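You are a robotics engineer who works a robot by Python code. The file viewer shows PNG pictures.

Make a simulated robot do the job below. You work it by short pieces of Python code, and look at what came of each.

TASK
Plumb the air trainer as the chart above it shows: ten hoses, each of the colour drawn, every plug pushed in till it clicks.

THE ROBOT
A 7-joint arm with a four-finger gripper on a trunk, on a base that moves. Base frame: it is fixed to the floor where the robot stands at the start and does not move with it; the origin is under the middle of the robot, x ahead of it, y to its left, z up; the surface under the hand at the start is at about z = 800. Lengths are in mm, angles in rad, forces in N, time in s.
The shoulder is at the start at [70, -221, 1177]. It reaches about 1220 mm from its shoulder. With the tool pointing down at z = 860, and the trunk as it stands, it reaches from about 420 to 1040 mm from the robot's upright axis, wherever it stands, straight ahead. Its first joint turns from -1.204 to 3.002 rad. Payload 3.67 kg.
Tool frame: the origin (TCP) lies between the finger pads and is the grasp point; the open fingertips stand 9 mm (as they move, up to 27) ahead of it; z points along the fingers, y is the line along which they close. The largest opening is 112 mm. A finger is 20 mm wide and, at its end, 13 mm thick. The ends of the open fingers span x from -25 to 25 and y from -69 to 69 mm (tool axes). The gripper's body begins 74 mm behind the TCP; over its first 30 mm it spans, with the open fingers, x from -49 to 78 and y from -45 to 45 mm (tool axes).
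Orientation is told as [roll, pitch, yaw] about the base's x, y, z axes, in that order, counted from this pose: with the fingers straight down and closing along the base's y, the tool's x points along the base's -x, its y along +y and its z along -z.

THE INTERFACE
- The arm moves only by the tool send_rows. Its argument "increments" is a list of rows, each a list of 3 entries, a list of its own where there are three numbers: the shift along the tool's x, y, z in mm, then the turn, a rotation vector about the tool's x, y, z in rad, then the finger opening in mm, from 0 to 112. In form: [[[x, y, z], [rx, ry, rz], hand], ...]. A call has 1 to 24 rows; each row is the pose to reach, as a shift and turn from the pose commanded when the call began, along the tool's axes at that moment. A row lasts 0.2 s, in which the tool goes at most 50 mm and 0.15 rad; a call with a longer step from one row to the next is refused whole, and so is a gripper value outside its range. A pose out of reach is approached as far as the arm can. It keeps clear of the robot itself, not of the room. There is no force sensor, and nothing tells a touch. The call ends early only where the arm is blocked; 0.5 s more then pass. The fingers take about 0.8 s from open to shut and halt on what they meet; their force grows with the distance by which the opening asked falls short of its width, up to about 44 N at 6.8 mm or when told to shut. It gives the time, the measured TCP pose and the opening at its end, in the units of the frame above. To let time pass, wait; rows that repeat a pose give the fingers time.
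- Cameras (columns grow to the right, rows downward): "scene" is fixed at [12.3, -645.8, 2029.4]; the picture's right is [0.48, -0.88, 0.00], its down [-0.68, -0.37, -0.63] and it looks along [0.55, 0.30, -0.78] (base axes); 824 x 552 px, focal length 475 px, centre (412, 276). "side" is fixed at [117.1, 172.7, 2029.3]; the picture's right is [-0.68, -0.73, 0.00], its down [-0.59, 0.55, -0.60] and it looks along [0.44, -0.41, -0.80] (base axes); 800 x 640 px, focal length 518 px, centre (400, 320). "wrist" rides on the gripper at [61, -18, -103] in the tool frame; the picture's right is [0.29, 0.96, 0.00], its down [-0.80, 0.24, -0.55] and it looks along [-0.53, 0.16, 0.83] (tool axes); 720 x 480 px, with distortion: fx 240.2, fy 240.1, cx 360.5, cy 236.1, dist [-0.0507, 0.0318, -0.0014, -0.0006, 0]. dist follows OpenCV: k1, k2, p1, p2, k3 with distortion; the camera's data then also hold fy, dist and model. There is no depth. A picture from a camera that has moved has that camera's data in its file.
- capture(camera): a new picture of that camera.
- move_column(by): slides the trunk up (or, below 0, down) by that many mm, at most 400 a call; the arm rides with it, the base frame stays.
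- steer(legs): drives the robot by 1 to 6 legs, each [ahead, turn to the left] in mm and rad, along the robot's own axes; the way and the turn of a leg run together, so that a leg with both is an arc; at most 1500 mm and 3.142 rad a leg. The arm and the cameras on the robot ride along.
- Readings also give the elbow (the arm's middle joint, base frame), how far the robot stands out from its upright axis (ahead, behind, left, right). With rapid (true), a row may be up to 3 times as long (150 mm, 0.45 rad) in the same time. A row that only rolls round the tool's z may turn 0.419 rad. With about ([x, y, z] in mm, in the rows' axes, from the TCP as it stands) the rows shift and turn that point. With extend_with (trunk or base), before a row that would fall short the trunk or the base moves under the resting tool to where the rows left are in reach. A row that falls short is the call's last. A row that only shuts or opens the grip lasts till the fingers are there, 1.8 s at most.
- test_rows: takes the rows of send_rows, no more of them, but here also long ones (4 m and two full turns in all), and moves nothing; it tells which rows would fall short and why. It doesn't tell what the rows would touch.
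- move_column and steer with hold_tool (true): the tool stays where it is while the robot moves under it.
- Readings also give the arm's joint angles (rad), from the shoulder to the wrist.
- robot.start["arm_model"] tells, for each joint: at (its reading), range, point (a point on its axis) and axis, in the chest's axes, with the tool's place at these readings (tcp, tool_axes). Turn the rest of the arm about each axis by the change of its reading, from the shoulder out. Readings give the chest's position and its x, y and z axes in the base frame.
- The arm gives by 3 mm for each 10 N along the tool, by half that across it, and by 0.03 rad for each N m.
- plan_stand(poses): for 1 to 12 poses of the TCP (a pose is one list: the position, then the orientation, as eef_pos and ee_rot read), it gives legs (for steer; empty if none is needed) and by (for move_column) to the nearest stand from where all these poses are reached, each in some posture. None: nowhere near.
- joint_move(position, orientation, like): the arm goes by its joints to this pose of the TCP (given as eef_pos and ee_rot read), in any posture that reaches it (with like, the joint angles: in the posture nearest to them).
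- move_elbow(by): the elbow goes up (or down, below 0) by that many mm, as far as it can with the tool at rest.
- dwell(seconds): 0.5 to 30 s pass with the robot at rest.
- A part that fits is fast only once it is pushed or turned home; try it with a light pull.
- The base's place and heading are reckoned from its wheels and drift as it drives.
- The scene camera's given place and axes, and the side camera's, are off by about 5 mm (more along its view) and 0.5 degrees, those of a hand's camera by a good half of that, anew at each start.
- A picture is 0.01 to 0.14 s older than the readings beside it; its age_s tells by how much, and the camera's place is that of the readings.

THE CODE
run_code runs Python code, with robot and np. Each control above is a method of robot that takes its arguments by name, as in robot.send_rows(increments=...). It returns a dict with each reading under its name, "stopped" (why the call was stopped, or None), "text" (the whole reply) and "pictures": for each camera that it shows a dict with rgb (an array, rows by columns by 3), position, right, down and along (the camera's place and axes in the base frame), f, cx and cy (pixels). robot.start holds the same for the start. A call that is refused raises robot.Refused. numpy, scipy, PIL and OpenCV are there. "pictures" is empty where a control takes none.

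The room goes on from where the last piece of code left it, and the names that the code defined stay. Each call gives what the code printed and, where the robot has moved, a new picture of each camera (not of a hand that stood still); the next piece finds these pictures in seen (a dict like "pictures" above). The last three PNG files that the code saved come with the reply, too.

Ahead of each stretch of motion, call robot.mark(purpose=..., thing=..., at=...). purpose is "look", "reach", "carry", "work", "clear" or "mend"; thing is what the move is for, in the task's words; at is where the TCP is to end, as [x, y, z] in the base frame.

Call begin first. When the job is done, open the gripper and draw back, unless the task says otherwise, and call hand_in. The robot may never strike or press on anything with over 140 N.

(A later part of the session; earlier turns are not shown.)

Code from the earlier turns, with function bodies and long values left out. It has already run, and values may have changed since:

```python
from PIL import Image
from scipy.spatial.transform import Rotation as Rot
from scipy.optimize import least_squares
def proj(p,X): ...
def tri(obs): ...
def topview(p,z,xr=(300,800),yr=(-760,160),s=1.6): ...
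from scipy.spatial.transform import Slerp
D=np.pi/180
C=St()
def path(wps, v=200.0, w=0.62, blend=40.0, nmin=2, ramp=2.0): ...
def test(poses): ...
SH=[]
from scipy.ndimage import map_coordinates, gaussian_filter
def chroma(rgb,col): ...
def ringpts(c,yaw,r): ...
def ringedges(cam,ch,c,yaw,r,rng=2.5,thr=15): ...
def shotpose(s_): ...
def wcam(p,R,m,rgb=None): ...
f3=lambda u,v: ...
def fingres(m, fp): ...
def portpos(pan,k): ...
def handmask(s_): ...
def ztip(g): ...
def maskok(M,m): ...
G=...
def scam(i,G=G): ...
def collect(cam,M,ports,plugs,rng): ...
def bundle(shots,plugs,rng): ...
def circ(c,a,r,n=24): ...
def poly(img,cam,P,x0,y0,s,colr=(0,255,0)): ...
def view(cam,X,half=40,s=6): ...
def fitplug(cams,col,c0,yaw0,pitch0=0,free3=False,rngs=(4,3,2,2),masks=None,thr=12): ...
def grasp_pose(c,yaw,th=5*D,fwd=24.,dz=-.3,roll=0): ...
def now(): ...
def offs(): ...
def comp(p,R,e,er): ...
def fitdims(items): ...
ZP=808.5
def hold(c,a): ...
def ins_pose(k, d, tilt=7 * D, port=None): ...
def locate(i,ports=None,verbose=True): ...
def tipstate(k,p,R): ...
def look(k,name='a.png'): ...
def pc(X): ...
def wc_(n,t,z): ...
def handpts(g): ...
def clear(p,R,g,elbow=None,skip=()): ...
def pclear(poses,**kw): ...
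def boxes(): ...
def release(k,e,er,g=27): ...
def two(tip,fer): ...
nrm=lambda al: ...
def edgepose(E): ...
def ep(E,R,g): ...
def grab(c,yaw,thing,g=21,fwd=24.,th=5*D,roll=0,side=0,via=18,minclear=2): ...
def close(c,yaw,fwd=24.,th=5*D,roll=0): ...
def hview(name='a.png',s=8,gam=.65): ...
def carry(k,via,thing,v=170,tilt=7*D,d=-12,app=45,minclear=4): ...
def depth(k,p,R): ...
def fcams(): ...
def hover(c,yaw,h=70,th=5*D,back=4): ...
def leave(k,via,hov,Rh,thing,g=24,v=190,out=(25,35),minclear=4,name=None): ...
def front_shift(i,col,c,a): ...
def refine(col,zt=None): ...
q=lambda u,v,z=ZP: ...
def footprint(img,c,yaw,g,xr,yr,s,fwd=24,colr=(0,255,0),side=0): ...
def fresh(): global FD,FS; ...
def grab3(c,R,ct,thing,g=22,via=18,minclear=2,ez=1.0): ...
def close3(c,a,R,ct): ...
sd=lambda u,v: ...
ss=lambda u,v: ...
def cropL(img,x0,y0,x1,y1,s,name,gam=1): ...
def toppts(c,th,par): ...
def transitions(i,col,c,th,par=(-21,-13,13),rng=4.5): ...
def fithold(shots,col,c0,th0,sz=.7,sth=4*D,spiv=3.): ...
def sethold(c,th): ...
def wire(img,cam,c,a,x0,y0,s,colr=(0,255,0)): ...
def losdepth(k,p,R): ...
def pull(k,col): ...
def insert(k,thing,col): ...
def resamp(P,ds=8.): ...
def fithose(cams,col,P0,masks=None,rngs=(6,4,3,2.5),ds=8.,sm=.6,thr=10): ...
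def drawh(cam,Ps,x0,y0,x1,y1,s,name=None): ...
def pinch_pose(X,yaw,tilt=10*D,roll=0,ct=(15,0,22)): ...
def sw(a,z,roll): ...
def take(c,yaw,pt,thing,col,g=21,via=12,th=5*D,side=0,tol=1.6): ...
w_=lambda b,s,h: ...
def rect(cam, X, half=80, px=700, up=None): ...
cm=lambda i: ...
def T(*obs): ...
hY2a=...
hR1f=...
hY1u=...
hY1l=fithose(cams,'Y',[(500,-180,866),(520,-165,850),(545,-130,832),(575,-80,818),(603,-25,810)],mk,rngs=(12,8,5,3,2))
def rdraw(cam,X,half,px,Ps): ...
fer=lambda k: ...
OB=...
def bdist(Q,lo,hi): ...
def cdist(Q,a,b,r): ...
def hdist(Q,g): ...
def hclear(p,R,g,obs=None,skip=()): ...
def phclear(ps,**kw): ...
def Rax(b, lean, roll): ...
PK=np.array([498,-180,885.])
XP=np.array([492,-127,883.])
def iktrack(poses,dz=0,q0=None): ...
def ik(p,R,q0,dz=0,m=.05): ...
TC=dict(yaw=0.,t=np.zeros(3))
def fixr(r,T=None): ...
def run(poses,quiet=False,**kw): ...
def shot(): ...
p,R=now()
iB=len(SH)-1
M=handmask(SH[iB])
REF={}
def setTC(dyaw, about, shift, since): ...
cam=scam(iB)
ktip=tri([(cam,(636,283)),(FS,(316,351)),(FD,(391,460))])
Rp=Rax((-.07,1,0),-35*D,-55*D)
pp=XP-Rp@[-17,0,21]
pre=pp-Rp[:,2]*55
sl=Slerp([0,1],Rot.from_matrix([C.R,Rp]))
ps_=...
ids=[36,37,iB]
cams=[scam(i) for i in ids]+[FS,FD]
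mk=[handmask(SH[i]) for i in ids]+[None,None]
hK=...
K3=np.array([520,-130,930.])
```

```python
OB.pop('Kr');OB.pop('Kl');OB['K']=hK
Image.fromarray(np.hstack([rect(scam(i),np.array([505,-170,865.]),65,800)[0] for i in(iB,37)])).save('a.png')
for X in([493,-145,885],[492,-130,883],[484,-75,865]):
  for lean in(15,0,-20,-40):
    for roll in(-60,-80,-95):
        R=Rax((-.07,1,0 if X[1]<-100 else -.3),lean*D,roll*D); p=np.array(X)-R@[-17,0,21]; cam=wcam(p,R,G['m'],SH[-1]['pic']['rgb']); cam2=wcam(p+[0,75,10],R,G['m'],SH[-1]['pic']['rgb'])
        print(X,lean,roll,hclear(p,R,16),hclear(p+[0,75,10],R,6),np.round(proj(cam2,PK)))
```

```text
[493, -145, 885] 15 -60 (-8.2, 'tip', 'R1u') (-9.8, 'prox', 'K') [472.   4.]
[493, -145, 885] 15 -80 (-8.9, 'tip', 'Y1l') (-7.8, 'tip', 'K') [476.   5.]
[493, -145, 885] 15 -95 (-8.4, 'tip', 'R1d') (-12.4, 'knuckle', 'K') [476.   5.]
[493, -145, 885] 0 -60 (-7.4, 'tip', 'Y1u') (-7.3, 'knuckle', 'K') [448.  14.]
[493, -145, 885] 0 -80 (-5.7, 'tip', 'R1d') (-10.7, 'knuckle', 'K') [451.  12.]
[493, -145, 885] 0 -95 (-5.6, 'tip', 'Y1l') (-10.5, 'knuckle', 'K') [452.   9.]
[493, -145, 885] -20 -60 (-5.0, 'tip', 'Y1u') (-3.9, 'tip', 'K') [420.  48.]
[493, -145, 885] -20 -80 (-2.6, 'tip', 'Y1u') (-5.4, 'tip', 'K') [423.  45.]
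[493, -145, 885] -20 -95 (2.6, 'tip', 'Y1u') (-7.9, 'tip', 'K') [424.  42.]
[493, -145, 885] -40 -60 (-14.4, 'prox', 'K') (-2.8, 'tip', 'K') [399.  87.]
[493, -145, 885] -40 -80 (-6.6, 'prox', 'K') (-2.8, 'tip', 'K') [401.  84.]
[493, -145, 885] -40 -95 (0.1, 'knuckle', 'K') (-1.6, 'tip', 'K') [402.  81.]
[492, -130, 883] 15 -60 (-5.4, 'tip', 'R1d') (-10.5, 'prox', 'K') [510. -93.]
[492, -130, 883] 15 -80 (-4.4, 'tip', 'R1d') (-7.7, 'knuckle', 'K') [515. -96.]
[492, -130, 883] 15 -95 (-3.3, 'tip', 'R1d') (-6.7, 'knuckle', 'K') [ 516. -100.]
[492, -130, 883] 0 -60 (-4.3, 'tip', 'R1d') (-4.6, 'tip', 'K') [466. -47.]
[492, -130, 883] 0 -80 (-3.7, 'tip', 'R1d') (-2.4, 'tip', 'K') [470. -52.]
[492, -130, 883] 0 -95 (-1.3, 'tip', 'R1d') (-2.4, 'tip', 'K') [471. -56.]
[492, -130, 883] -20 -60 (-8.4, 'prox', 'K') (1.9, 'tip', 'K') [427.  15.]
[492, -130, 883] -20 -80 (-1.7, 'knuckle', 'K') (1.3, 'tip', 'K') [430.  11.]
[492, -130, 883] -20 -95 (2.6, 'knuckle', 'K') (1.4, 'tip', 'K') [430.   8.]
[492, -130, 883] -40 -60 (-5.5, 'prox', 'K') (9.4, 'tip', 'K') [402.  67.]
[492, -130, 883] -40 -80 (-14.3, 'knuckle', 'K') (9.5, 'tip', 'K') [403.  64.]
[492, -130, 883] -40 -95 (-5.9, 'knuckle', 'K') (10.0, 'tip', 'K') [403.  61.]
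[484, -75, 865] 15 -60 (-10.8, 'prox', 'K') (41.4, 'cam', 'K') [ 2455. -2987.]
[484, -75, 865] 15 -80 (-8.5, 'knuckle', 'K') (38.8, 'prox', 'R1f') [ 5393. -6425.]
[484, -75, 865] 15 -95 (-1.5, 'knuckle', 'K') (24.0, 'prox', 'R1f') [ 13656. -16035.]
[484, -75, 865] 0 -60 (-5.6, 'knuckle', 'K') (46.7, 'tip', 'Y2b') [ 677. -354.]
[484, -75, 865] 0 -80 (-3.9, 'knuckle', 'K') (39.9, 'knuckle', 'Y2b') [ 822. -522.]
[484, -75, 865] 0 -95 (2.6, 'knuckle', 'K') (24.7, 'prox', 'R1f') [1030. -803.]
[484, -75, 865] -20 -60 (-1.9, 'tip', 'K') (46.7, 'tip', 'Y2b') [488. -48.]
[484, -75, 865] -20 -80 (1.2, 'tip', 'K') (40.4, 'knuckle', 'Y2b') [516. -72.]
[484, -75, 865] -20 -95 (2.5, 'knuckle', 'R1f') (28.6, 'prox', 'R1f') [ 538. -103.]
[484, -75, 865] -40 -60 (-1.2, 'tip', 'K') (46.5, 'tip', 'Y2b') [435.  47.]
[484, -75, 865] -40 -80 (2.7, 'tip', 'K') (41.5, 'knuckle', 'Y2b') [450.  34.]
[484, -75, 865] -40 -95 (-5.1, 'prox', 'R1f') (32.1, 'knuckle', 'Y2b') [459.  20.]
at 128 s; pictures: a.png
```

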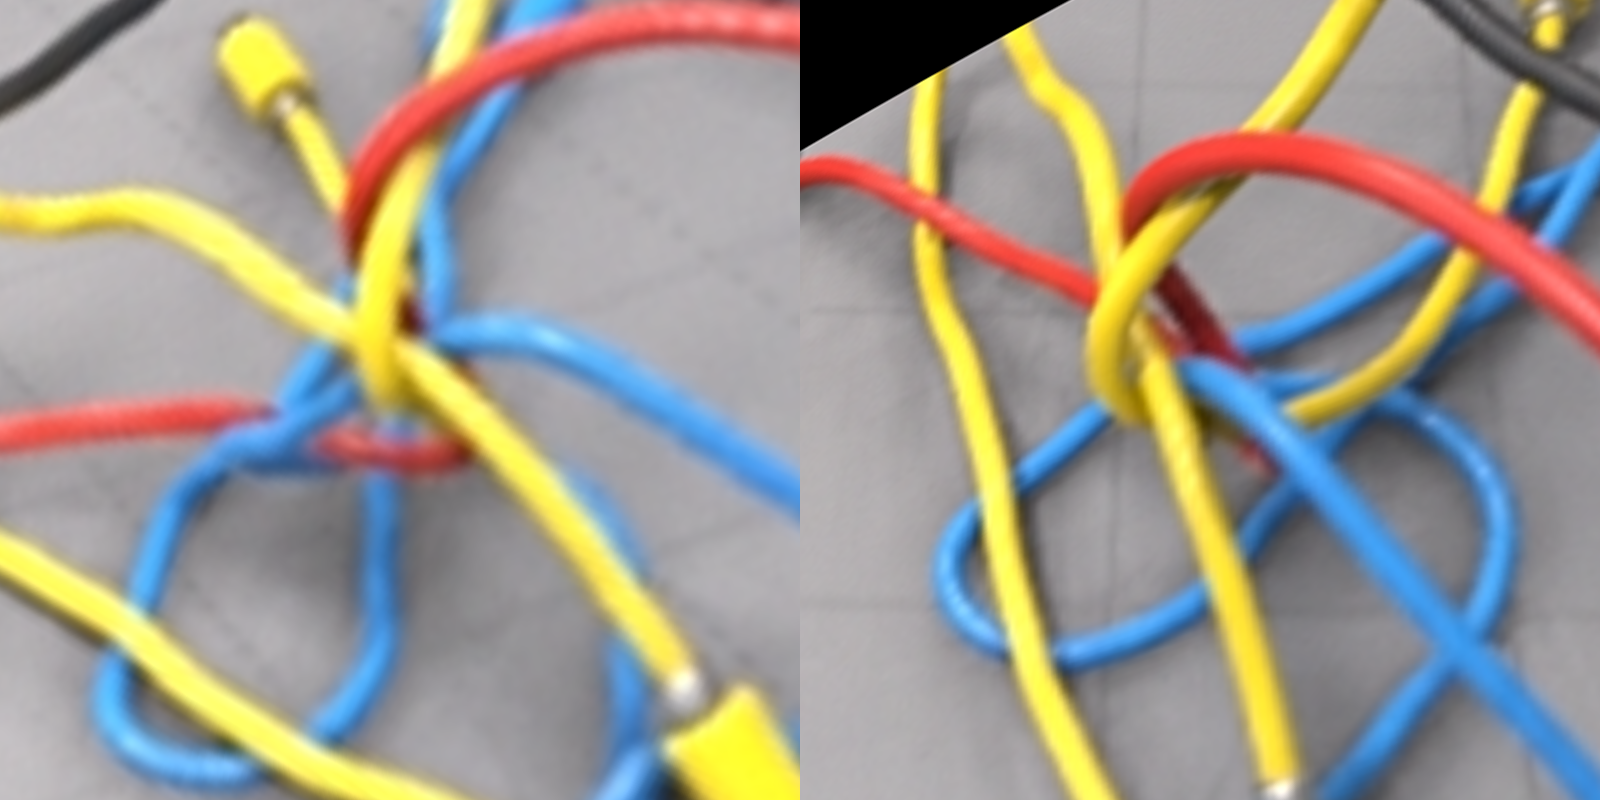

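```python
ids=[36,37,38,iB]; cams=[scam(i) for i in ids]+[FS,FD]; mk=[handmask(SH[i]) for i in ids]+[None,None]
hY2a=fithose(cams,'Y',hY2a,mk,rngs=(4,3,2)); print(np.round(hY2a[::2]).astype(int).tolist())
hR1f=fithose(cams,'R',np.vstack([hR1f[:-4],[(405,-12,780),(392,3,755)]]),mk,rngs=(8,4,3,2)); OB['R1f']=hR1f; print(np.round(hR1f[::2]).astype(int).tolist())
XP=np.array([np.interp(-130,hY2a[:,1],hY2a[:,k]) for k in range(3)]); print(XP)
Rp=Rax((-.09,1,-.1),-26*D,-82*D); pp=XP-Rp@[-18,0,21]; pre=pp-Rp[:,2]*70+[0,0,-8]; sl=Slerp([0,1],Rot.from_matrix([C.R,Rp])); print(pp,pre,Rp[:,2],Rot.from_matrix(C.R.T@Rp).magnitude()/D)
ps_=path([(np.array([360,-240,955.]),sl(.55).as_matrix(),22),(np.array([372,-125,900.]),sl(.92).as_matrix(),18),(pre,Rp,17)],v=190); print(len(ps_),phclear(ps_),hclear(pp,Rp,17))
Rq=Rot.from_euler('x',-30*D).as_matrix()@Rp; pq=np.array([490,-65,862.])-Rq@[-18,0,21]; print(hclear(pq,Rq,6))
test(ps_+[(pp,Rp,24),(pq,Rq,24),(pq+[-10,80,10],Rq,24)])
for q_,e_ in iktrack([a_[:2] for a_ in ps_[::3]]+[(pp,Rp),(pq,Rq),(pq+[-10,80,10],Rq)]): print('   ',q_,round(e_,1))
```

```text
hose Y N 31 seen [23, 22, 3, 31, 30, 31] len 242
[[511, -226, 848], [507, -215, 859], [504, -203, 870], [500, -191, 878], [496, -176, 882], [494, -159, 883], [493, -143, 884], [492, -127, 884], [489, -112, 879], [486, -98, 872], [484, -83, 866], [482, -67, 861], [481, -52, 855], [478, -37, 849], [475, -23, 842], [469, -14, 831]]
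hose R N 32 seen [27, 19, 4, 29, 30, 29] len 245
[[519, -173, 848], [514, -158, 843], [509, -143, 840], [502, -129, 838], [494, -116, 835], [485, -103, 830], [476, -91, 825], [466, -79, 823], [455, -68, 822], [444, -56, 819], [435, -46, 812], [426, -37, 802], [418, -28, 792], [410, -18, 782], [403, -9, 771], [398, -1, 760]]
[ 492.07 -130.    883.92]
[ 466.26 -138.92  888.32] [ 401.4  -113.23  885.99] [ 0.93 -0.37 -0.08] 109.94354115958983
17 (19.4, 'tip', 'K', 16) (-5.6, 'knuckle', 'K')
(7.7, 'prox', 'R1f')
every row is in reach
    [ 2.85  0.63 -0.08  2.23 -1.14 -0.63  0.74] 0.0
    [ 2.73  0.51  0.08  2.38 -1.72 -0.69  1.24] 0.0
    [ 2.6   0.15  0.16  2.46 -2.09 -0.78  1.67] 4.1
    [ 2.49 -0.35  0.17  2.46 -2.19 -0.85  1.98] 14.2
    [ 2.29 -0.35  0.31  2.45 -2.18 -1.36  1.83] 0.0
    [ 2.08 -0.35  0.31  2.33 -2.27 -1.73  1.6 ] 0.0
    [ 2.08 -0.33  0.2   2.22 -2.39 -1.63  1.53] 0.0
    [ 1.94 -0.35  0.28  2.09 -2.33 -1.9   0.96] 0.0
    [ 1.94 -0.35  0.44  2.03 -2.31 -1.96  0.81] 3.9
at 128 s; pictures: scene, wrist, side
```

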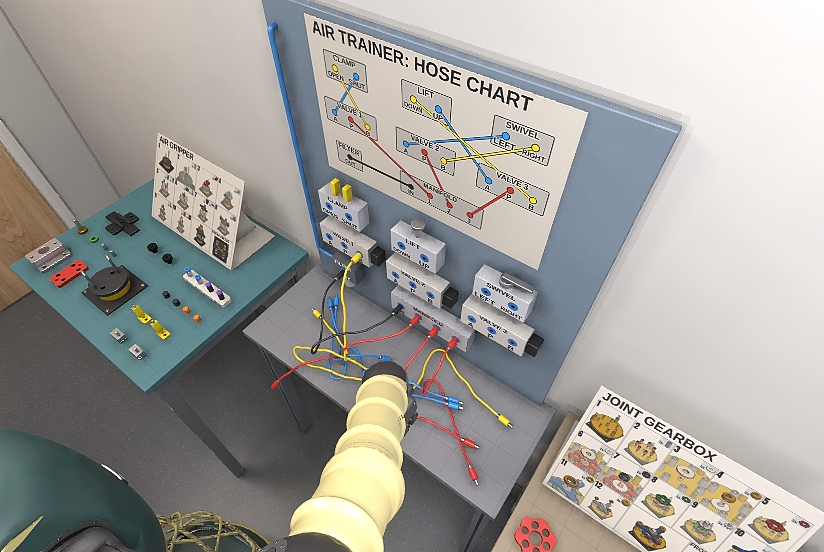

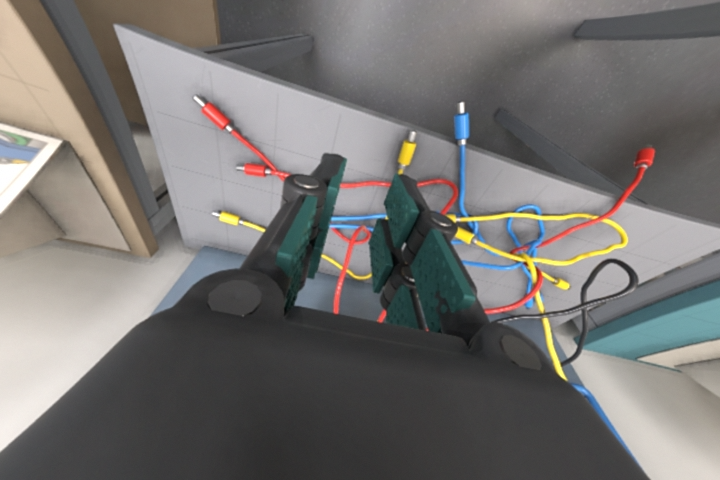

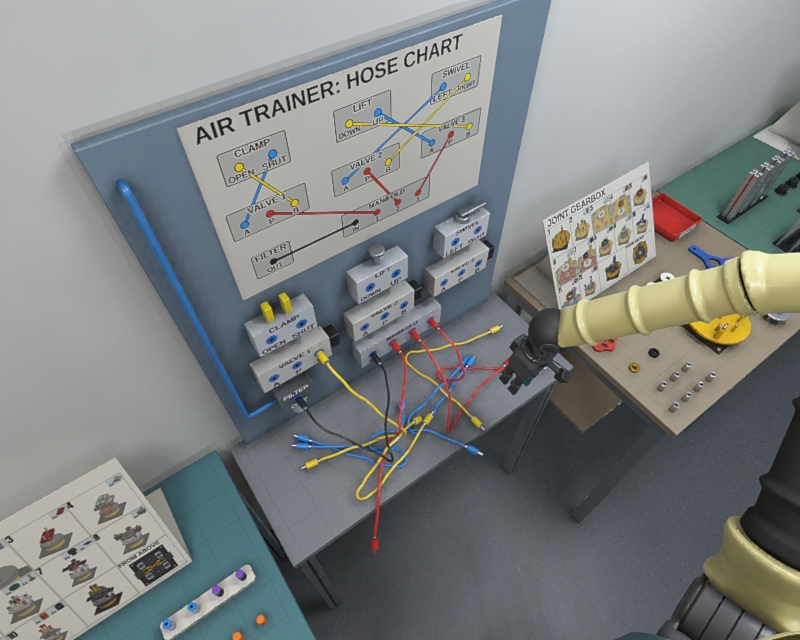

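```python
ps_=path([(np.array([392,-240,950.]),sl(.55).as_matrix(),22),(np.array([388,-125,897.]),sl(.93).as_matrix(),18),(pre,Rp,17)],v=190); print(len(ps_),phclear(ps_))
robot.mark(purpose='reach',thing='yellow hose in the knot',at=pp.tolist())
run(ps_); shot(); iK=len(SH)-1; cam=scam(iK)
Image.fromarray(np.hstack([rect(cam,np.array([500,-165,870.]),85,800)[0],rdraw(cam,np.array([500,-165,870.]),85,800,[hY2a,hK,hR1f,hY1l,hY1u])])).save('a.png')
```

```text
17 (19.3, 'tip', 'K', 15)
t 132.6 pos [ 401.75 -111.66  887.9 ] err [0.35 1.57 1.91] rot err deg [ 0.23 -0.1   0.06] gap 17.5 stopped None q [2.044, -0.293, 0.325, 2.313, -2.334, -1.799, 1.515] elbow [ 317.  -60. 1371.]
at 133 s; pictures: scene, wrist, side, a.png
```

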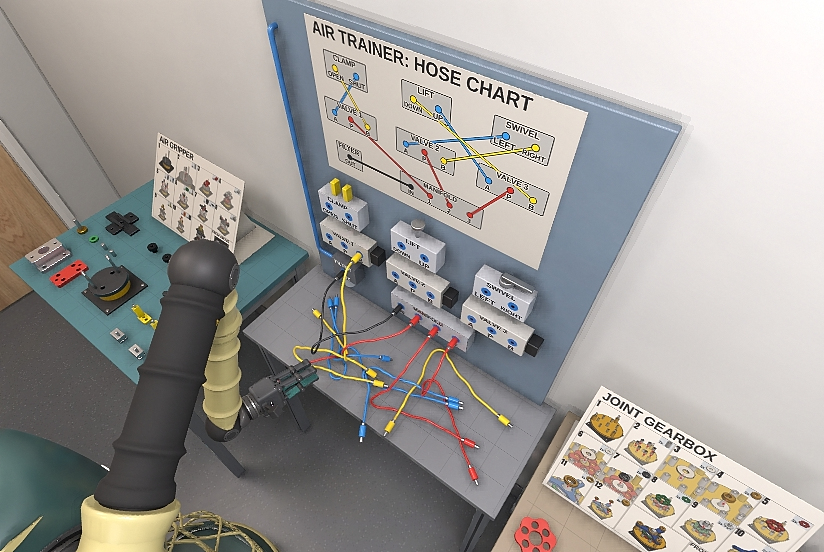

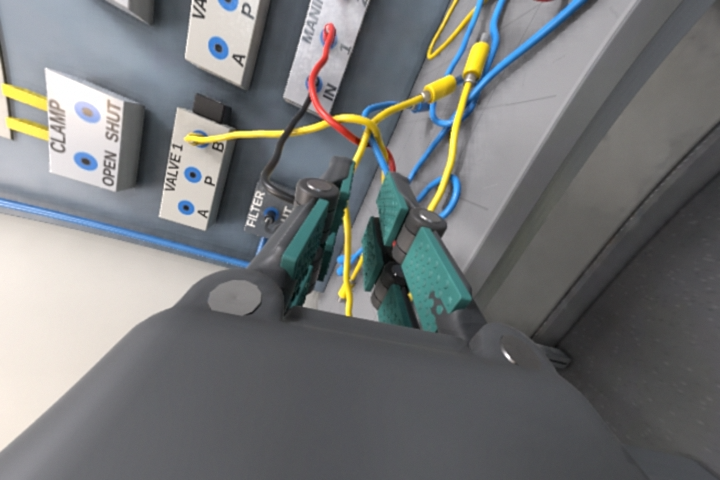

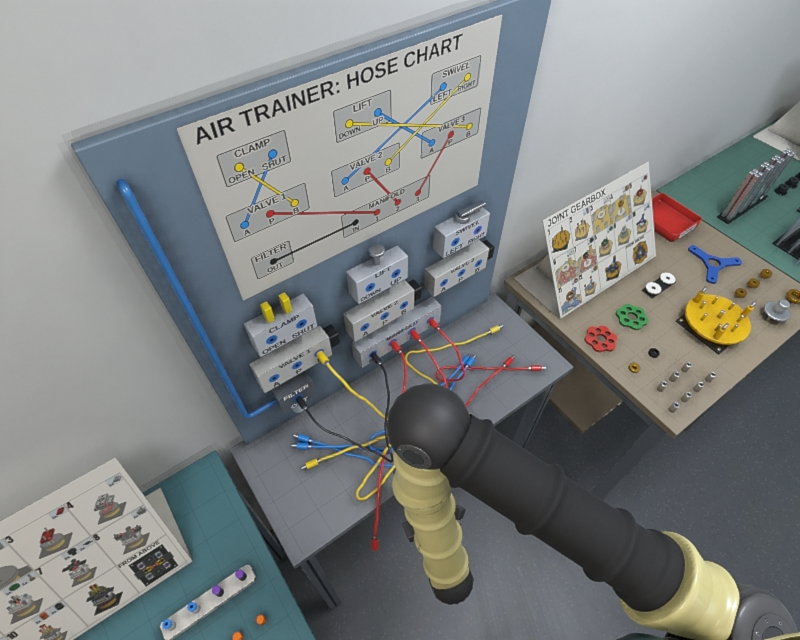

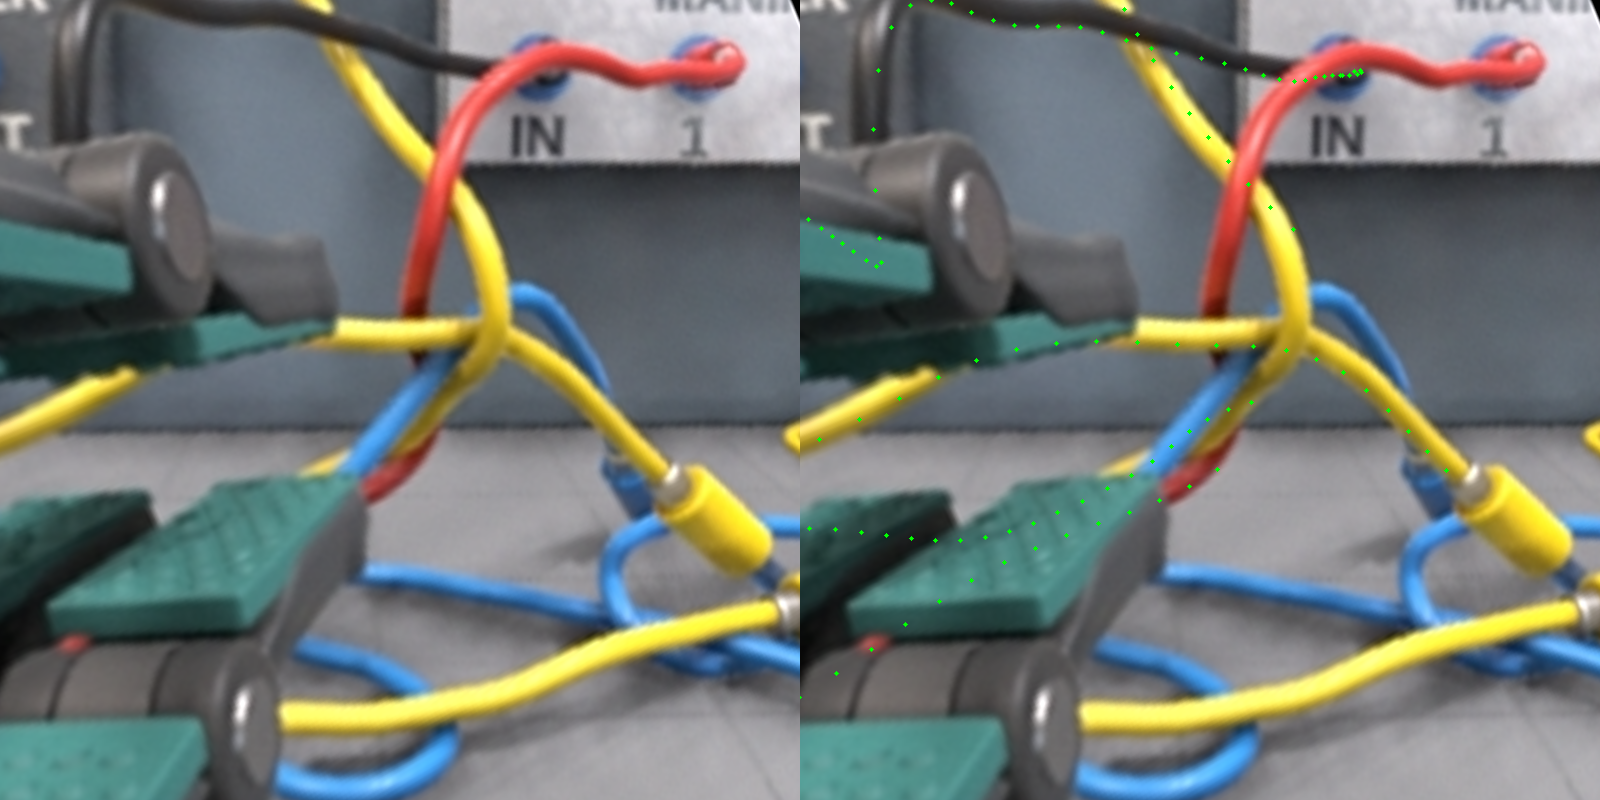

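```python
def locate2(i,ports,sp=3.,sr=.004,rngs=(5,3,2,1.5)):
    s_=SH[i]; p,R=shotpose(s_); M=handmask(s_); ch=gaussian_filter(chroma(s_['pic']['rgb'],'B'),.4); d=np.zeros(7)
    mk=lambda d: wcam(p+d[:3],Rot.from_rotvec(d[3:6]).as_matrix()@R,G['m'],s_['pic']['rgb'])
    for rng in rngs:
        cam=mk(d); O=[]
        for k in ports:
            m,n,ok=ringedges(cam,ch,portpos(G['pan'],k),G['pan'][0],12.,rng,25); ok&=maskok(M,m)
            if ok.sum()>=10: O.append((k,m,n,ok))
        def f(d): return np.concatenate([(((proj(mk(d),ringpts(portpos(G['pan'],k),G['pan'][0],12.))-m)*n).sum(1)[ok]+d[6])/.5 for k,m,n,ok in O]+[d[:3]/[sp,sp,.8],d[3:6]/[.0015,.0015,sr],[d[6]/.2]])
        s=least_squares(f,d,loss='cauchy'); d=s.x
    print('locate',d[:3],d[3:6]/D,'bias %.2f'%d[6],[(k,int(ok.sum())) for k,m,n,ok in O],'rms %.2f'%(.5*np.sqrt(np.mean(s.fun**2)))); G['dS'][i]=d[:6]; return d
locate2(iK,['OPEN','SHUT','1A','1P','2A','2P']); fresh()
ids=[36,37,iB,iK]; cams=[scam(i) for i in ids]+[FS]; mk=[handmask(SH[i]) for i in ids]+[None]
hY2a=fithose(cams,'Y',hY2a,mk,rngs=(3,2,2))
hY1=fithose(cams,'Y',[(536,-157,947),(516,-170,924),(500,-179,908),(490,-184,892),(493,-181,877),(505,-173,866),(523,-162,853),(539,-142,835)],mk,rngs=(5,3,2),ds=5,sm=.4)
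hR1=fithose(cams,'R',[(557,-242,939),(537,-215,938),(520,-195,932),(504,-175,918),(503,-167,898),(512,-168,875),(521,-175,857),(519,-174,846),(511,-152,841),(502,-129,838)],mk,rngs=(5,3,2),ds=5,sm=.4)
hB2=fithose(cams,'B',[(561,-241,840),(543,-220,866),(526,-200,886),(510,-183,882),(500,-165,865),(495,-145,845),(503,-130,830),(525,-122,820)],mk,rngs=(6,4,3,2),ds=5,sm=.4)
for nm in 'hY2a hY1 hR1 hB2'.split(): print(nm,np.round(globals()[nm][::2]).astype(int).tolist())
K2=np.array([505,-175,880.])
Image.fromarray(np.vstack([np.hstack([rdraw(c_,K2,65,700,[hY2a,hY1,hR1,hB2]) for c_ in cs]) for cs in((cams[0],cams[1]),(cams[2],cams[3]))])).save('a.png')
```

```text
locate [-0.16 -1.39 -2.11] [ 0.06 -0.03 -0.08] bias -0.17 [('OPEN', 28), ('SHUT', 22), ('1A', 28), ('1P', 28), ('2A', 28), ('2P', 11)] rms 0.19
hose Y N 31 seen [24, 22, 30, 19, 31] len 243
hose Y N 35 seen [29, 25, 29, 25, 23] len 171
hose R N 45 seen [36, 30, 22, 32, 30] len 218
hose B N 41 seen [33, 26, 17, 21, 29] len 205
hY2a [[510, -228, 848], [507, -216, 860], [504, -204, 871], [500, -191, 879], [496, -176, 882], [493, -160, 883], [493, -143, 884], [492, -127, 884], [489, -112, 879], [486, -98, 872], [484, -83, 866], [482, -68, 861], [481, -52, 856], [478, -38, 849], [475, -24, 841], [469, -15, 832]]
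hY1 [[537, -156, 946], [531, -160, 939], [525, -164, 932], [519, -168, 925], [512, -172, 919], [504, -176, 914], [496, -179, 908], [491, -183, 900], [489, -184, 890], [491, -183, 881], [495, -180, 872], [502, -175, 866], [510, -170, 862], [518, -165, 858], [525, -161, 853], [530, -155, 847], [535, -149, 841], [540, -142, 836]]
hR1 [[557, -242, 938], [551, -234, 939], [544, -226, 940], [538, -218, 941], [532, -210, 941], [525, -203, 940], [519, -195, 937], [513, -187, 932], [506, -181, 927], [500, -176, 919], [498, -174, 909], [499, -172, 899], [503, -170, 890], [507, -171, 881], [512, -172, 872], [516, -173, 864], [518, -173, 856], [518, -170, 849], [517, -165, 844], [515, -157, 840], [511, -147, 839], [506, -138, 839], [501, -129, 840]]
hB2 [[562, -239, 838], [556, -238, 848], [549, -234, 855], [543, -228, 861], [537, -222, 867], [531, -216, 872], [525, -211, 877], [520, -205, 883], [514, -198, 887], [508, -190, 887], [503, -182, 884], [500, -175, 876], [500, -168, 867], [500, -161, 858], [499, -153, 851], [498, -145, 845], [497, -137, 840], [501, -131, 835], [508, -128, 831], [518, -127, 829], [529, -125, 829]]
at 133 s; pictures: a.png
```

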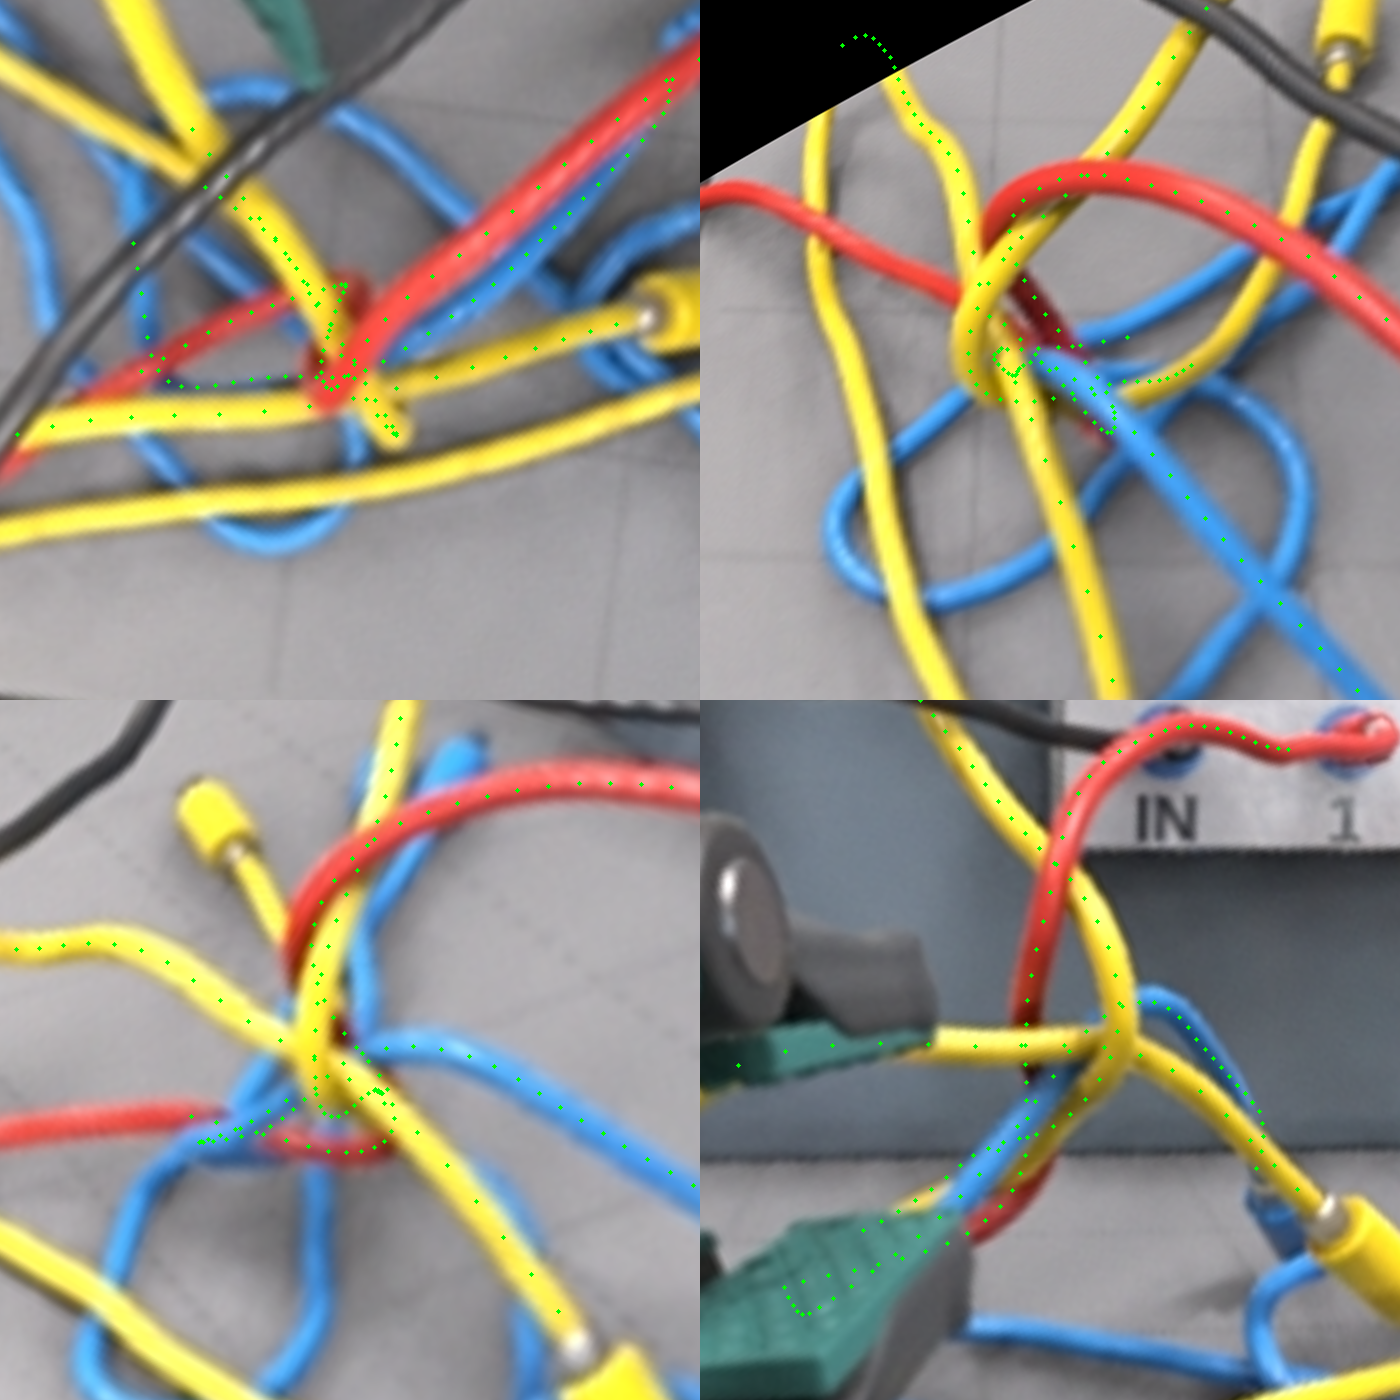

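```python
OB['Y1U']=hY1; OB['R1d']=hR1
ps_=path([(pp-Rp[:,2]*22+[0,0,-2],Rp,17),(pp,Rp,16)],v=90,blend=12)
run(ps_,quiet=True); run([(pp,Rp,11),(pp,Rp,3)]); shot(); print(C.last['finger_gap']); assert 3.6<C.last['finger_gap']<8
CTP=np.array([-18,0,21.])
def ppose(X,rx=0,rz=0):
    R=Rot.from_euler('xz',[rx*D,rz*D]).as_matrix()@Rp; return np.array(X,float)-R@CTP,R,3
robot.mark(purpose='mend',thing='yellow hose out of the knot',at=ppose((480,-85,870),-20)[0].tolist())
run(path([ppose((488,-108,879),-9),ppose((484,-85,871),-20)],v=60)); shot(); fresh()
def kview(X=(500,-180,880),half=70,extra=None):
    cam=scam(len(SH)-1); Image.fromarray(np.hstack([rect(c_,np.array(X,float),half,760)[0] for c_ in(cam,extra or FS)])).save('a.png')
kview()
```

```text
t 136.3 pos [ 465.46 -138.71  890.4 ] err [-0.8   0.21  2.08] rot err deg [ 0.23 -0.1   0.  ] gap 5.7 stopped None q [2.07, -0.25, 0.241, 2.229, -2.426, -1.681, 1.466] elbow [ 319.  -80. 1386.]
5.7
t 138.1 pos [457.57 -90.84 877.8 ] err [-0.62  1.04 -0.38] rot err deg [ 0.08 -0.29  0.06] gap 5.1 stopped None q [1.979, -0.311, 0.288, 2.147, -2.349, -1.857, 1.127] elbow [ 328.  -53. 1340.]
at 138 s; pictures: scene, wrist, side, a.png
```

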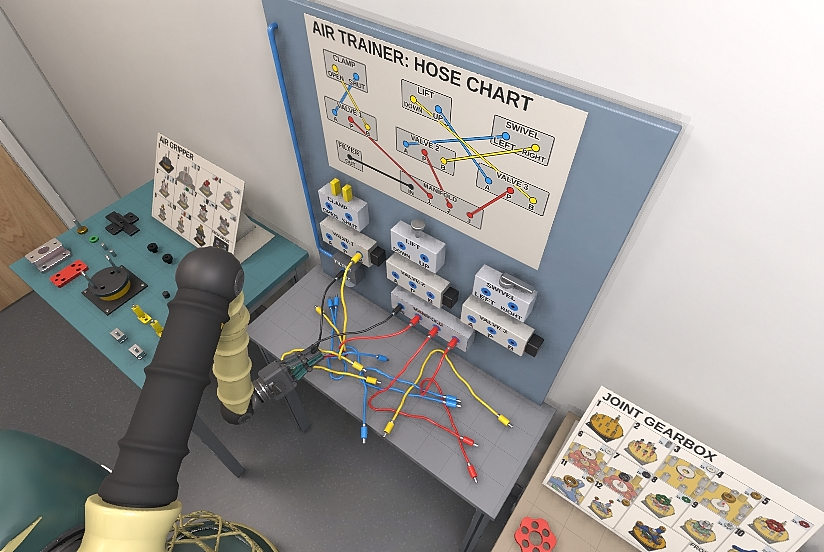

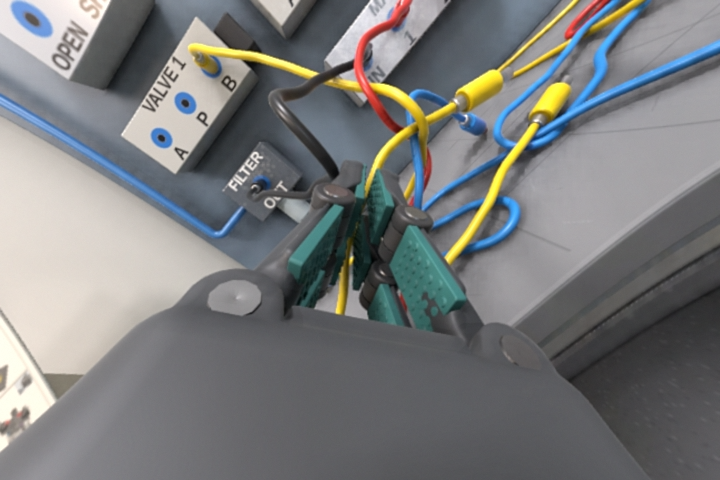

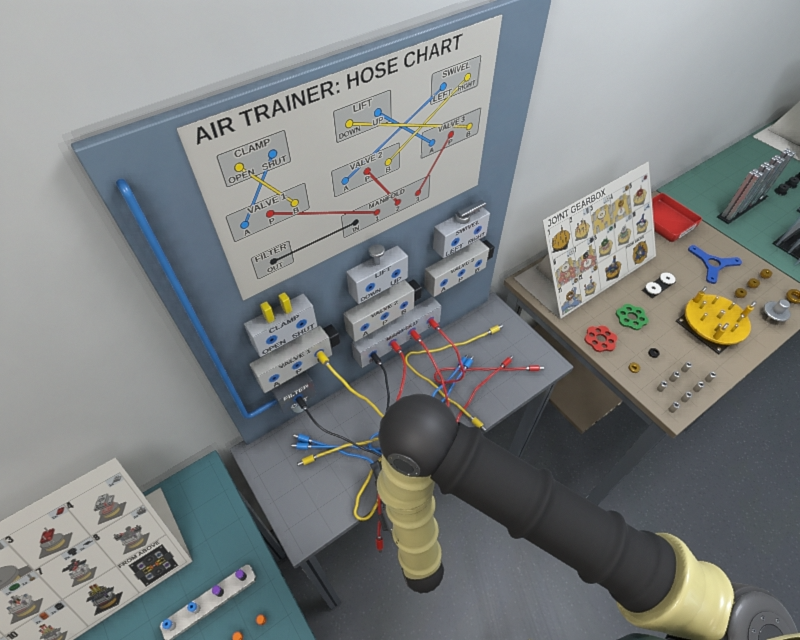

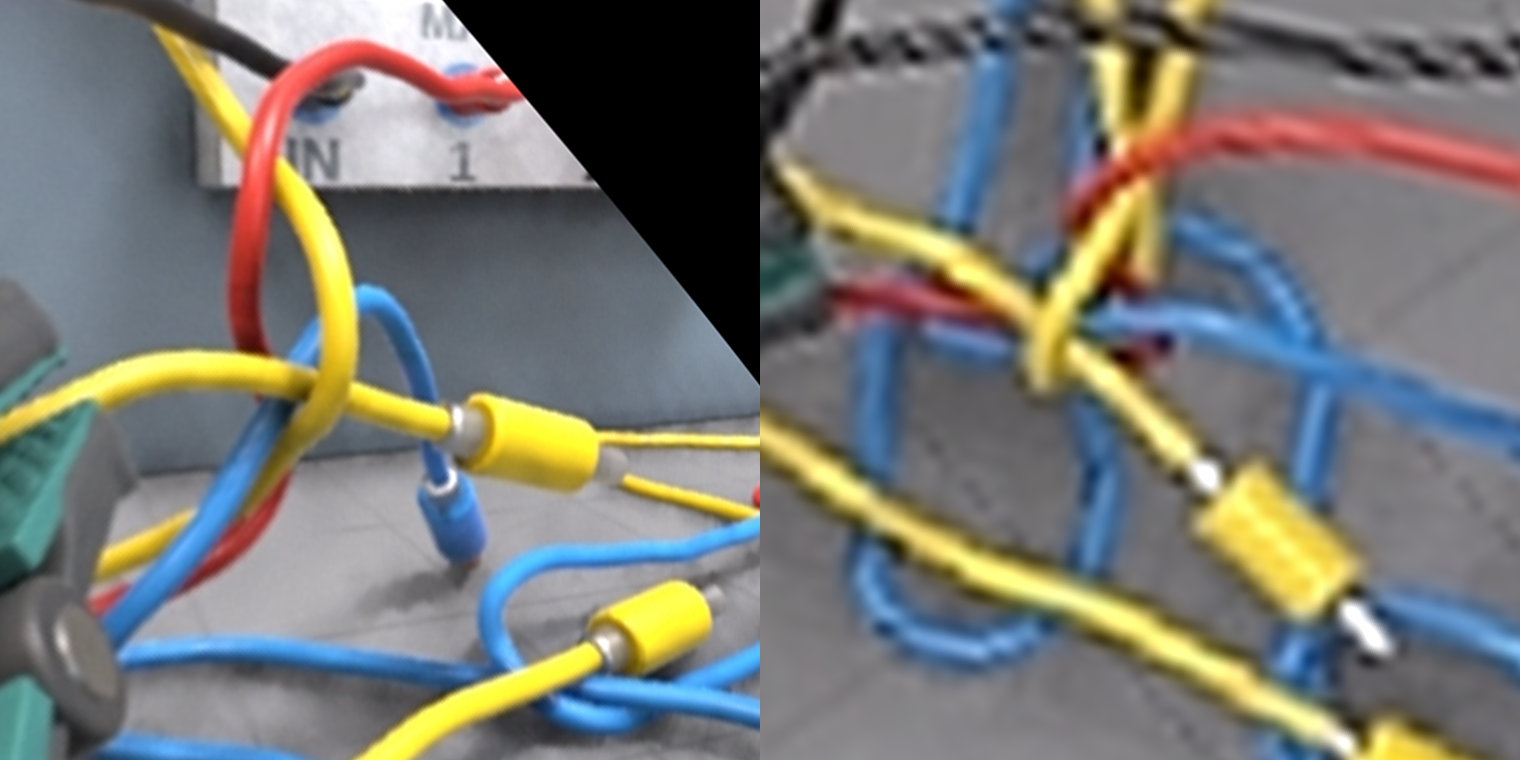

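```python
def kfit(show=True,rg=(8,6,4,2)):
    global hY1,hR1,hB2,hYa
    i=len(SH)-1
    try: locate2(i,['OPEN','1A','1P'],sp=1.5,sr=.002)
    except Exception as ex: print(ex)
    cams=[scam(i),FS]; mk=[handmask(SH[i]),None]
    hY1=fithose(cams,'Y',hY1,mk,rngs=rg,ds=5,sm=.4); hR1=fithose(cams,'R',hR1,mk,rngs=rg,ds=5,sm=.4); hB2=fithose(cams,'B',hB2,mk,rngs=rg,ds=5,sm=.4); hYa=fithose(cams,'Y',hYa,mk,rngs=rg,ds=5,sm=.4)
    for nm in 'hYa hY1 hR1 hB2'.split(): print(nm,np.round(globals()[nm][::2]).astype(int).tolist())
    X=hY1[len(hY1)//2]+[10,0,0]; Image.fromarray(np.hstack([rdraw(c_,X,70,760,[hYa,hY1,hR1,hB2]) for c_ in cams])).save('a.png')
X=np.array([500,-180,880.]); V={'w':rect(scam(len(SH)-1),X,70,760),'S':rect(FS,X,70,760)}; cm=lambda i: FS if i=='S' else scam(len(SH)-1)
ap=T(('w',338,365),('S',285,352)); fe=T(('w',462,425),('S',445,475)); ti=T(('w',620,465),('S',628,650)); print(ap,fe,ti,np.linalg.norm(fe-ti))
sh=ap-np.array([490,-184,885]); hY1=hY1+sh*np.exp(-((np.arange(len(hY1))-17)/22)**2)[:,None]; hR1=hR1+sh*.7; hB2=hB2+sh*.6; hYa=resamp([(484,-90,872),(484,-115,884),(487,-140,886),(ap+[7,0,-4]),fe+(fe-ti)*.1],5)
kfit()
```

```text
[ 489.48 -166.12  885.68] [ 498.74 -198.02  869.3 ] [ 502.07 -241.99  854.4 ] 46.53815487618726
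locate [-1.49 -1.8  -1.32] [ 0.01 -0.02 -0.03] bias -0.10 [('OPEN', 24), ('1A', 28), ('1P', 28)] rms 0.20
hose Y N 34 seen [26, 33] len 176
hose R N 45 seen [36, 42] len 207
hose B N 42 seen [26, 35] len 218
hose Y N 23 seen [13, 21] len 110
hYa [[489, -88, 873], [488, -99, 875], [487, -109, 877], [488, -118, 880], [490, -127, 883], [492, -136, 884], [493, -146, 885], [494, -155, 883], [496, -165, 880], [497, -174, 877], [498, -184, 873], [499, -193, 870]]
hY1 [[523, -144, 958], [522, -149, 947], [520, -154, 936], [517, -160, 927], [512, -165, 920], [505, -167, 914], [497, -168, 907], [491, -168, 898], [487, -168, 888], [488, -166, 878], [493, -162, 870], [500, -156, 864], [507, -151, 858], [514, -147, 853], [521, -143, 847], [528, -139, 841], [536, -135, 835]]
hR1 [[557, -229, 939], [551, -221, 940], [546, -213, 941], [541, -204, 942], [536, -196, 942], [531, -188, 939], [525, -180, 935], [520, -173, 931], [514, -167, 926], [510, -164, 920], [507, -162, 913], [507, -160, 905], [509, -159, 898], [512, -161, 889], [514, -166, 880], [514, -169, 870], [513, -167, 860], [510, -162, 852], [508, -154, 849], [506, -145, 851], [503, -137, 853], [497, -130, 855], [490, -124, 856]]
hB2 [[561, -232, 838], [555, -230, 847], [549, -226, 855], [544, -221, 861], [538, -215, 867], [533, -210, 874], [527, -204, 880], [521, -198, 887], [515, -190, 891], [509, -181, 892], [505, -173, 888], [501, -165, 881], [498, -159, 873], [497, -153, 864], [496, -147, 857], [496, -140, 850], [496, -133, 843], [498, -125, 836], [502, -119, 828], [507, -112, 820], [513, -104, 812]]
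at 138 s; pictures: a.png
```

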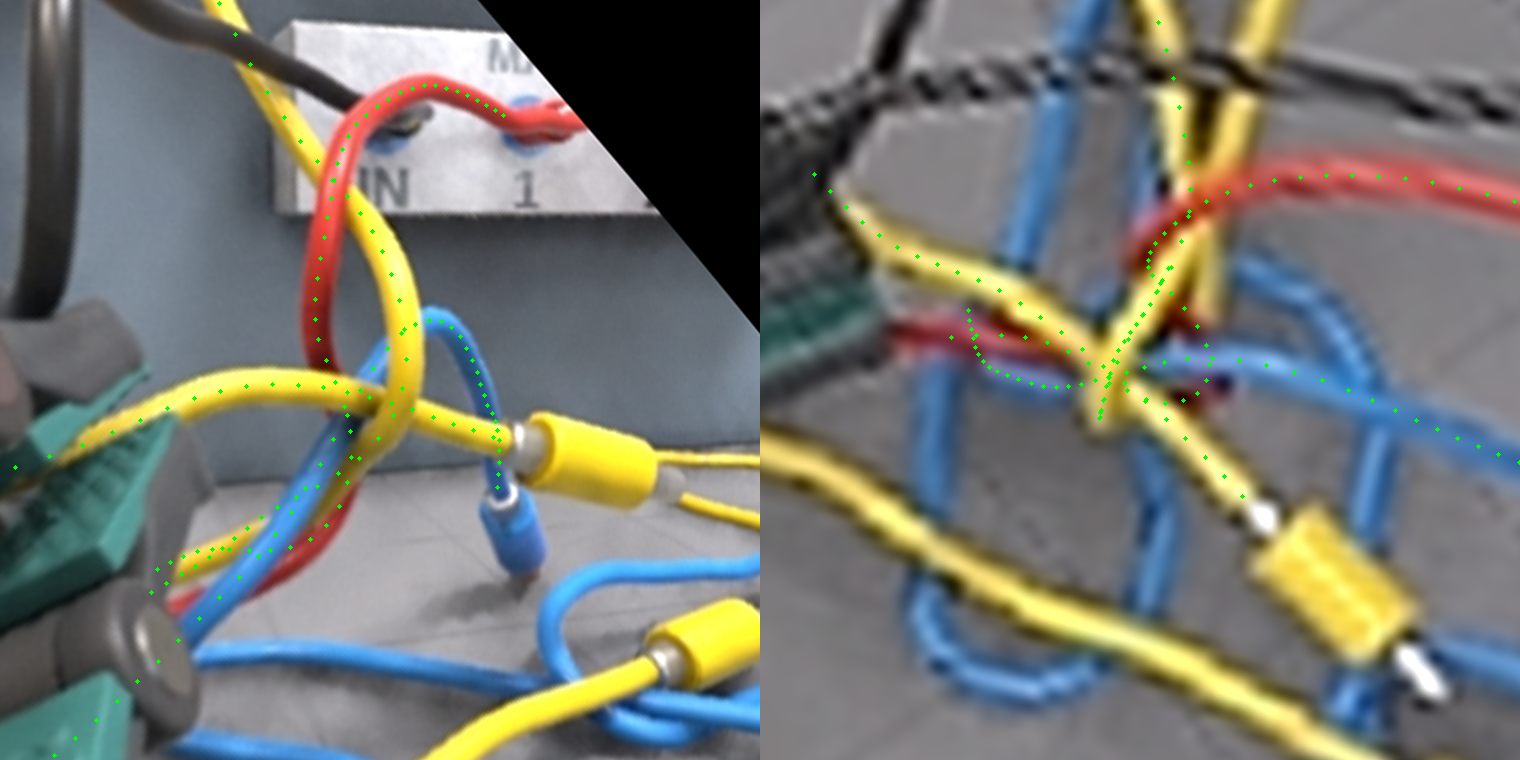

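```python
run(path([ppose((483,-72,880),-21),ppose((481,-55,884),-22)],v=45)); shot(); fresh(); kview((495,-160,885))
```

```text
t 140.4 pos [453.95 -61.35 892.1 ] err [-1.24  0.27  0.68] rot err deg [ 0.27 -0.27 -0.02] gap 5.3 stopped None q [2.011, -0.349, 0.333, 2.138, -2.297, -1.854, 1.075] elbow [ 314.  -34. 1352.]
at 141 s; pictures: scene, wrist, side, a.png
```

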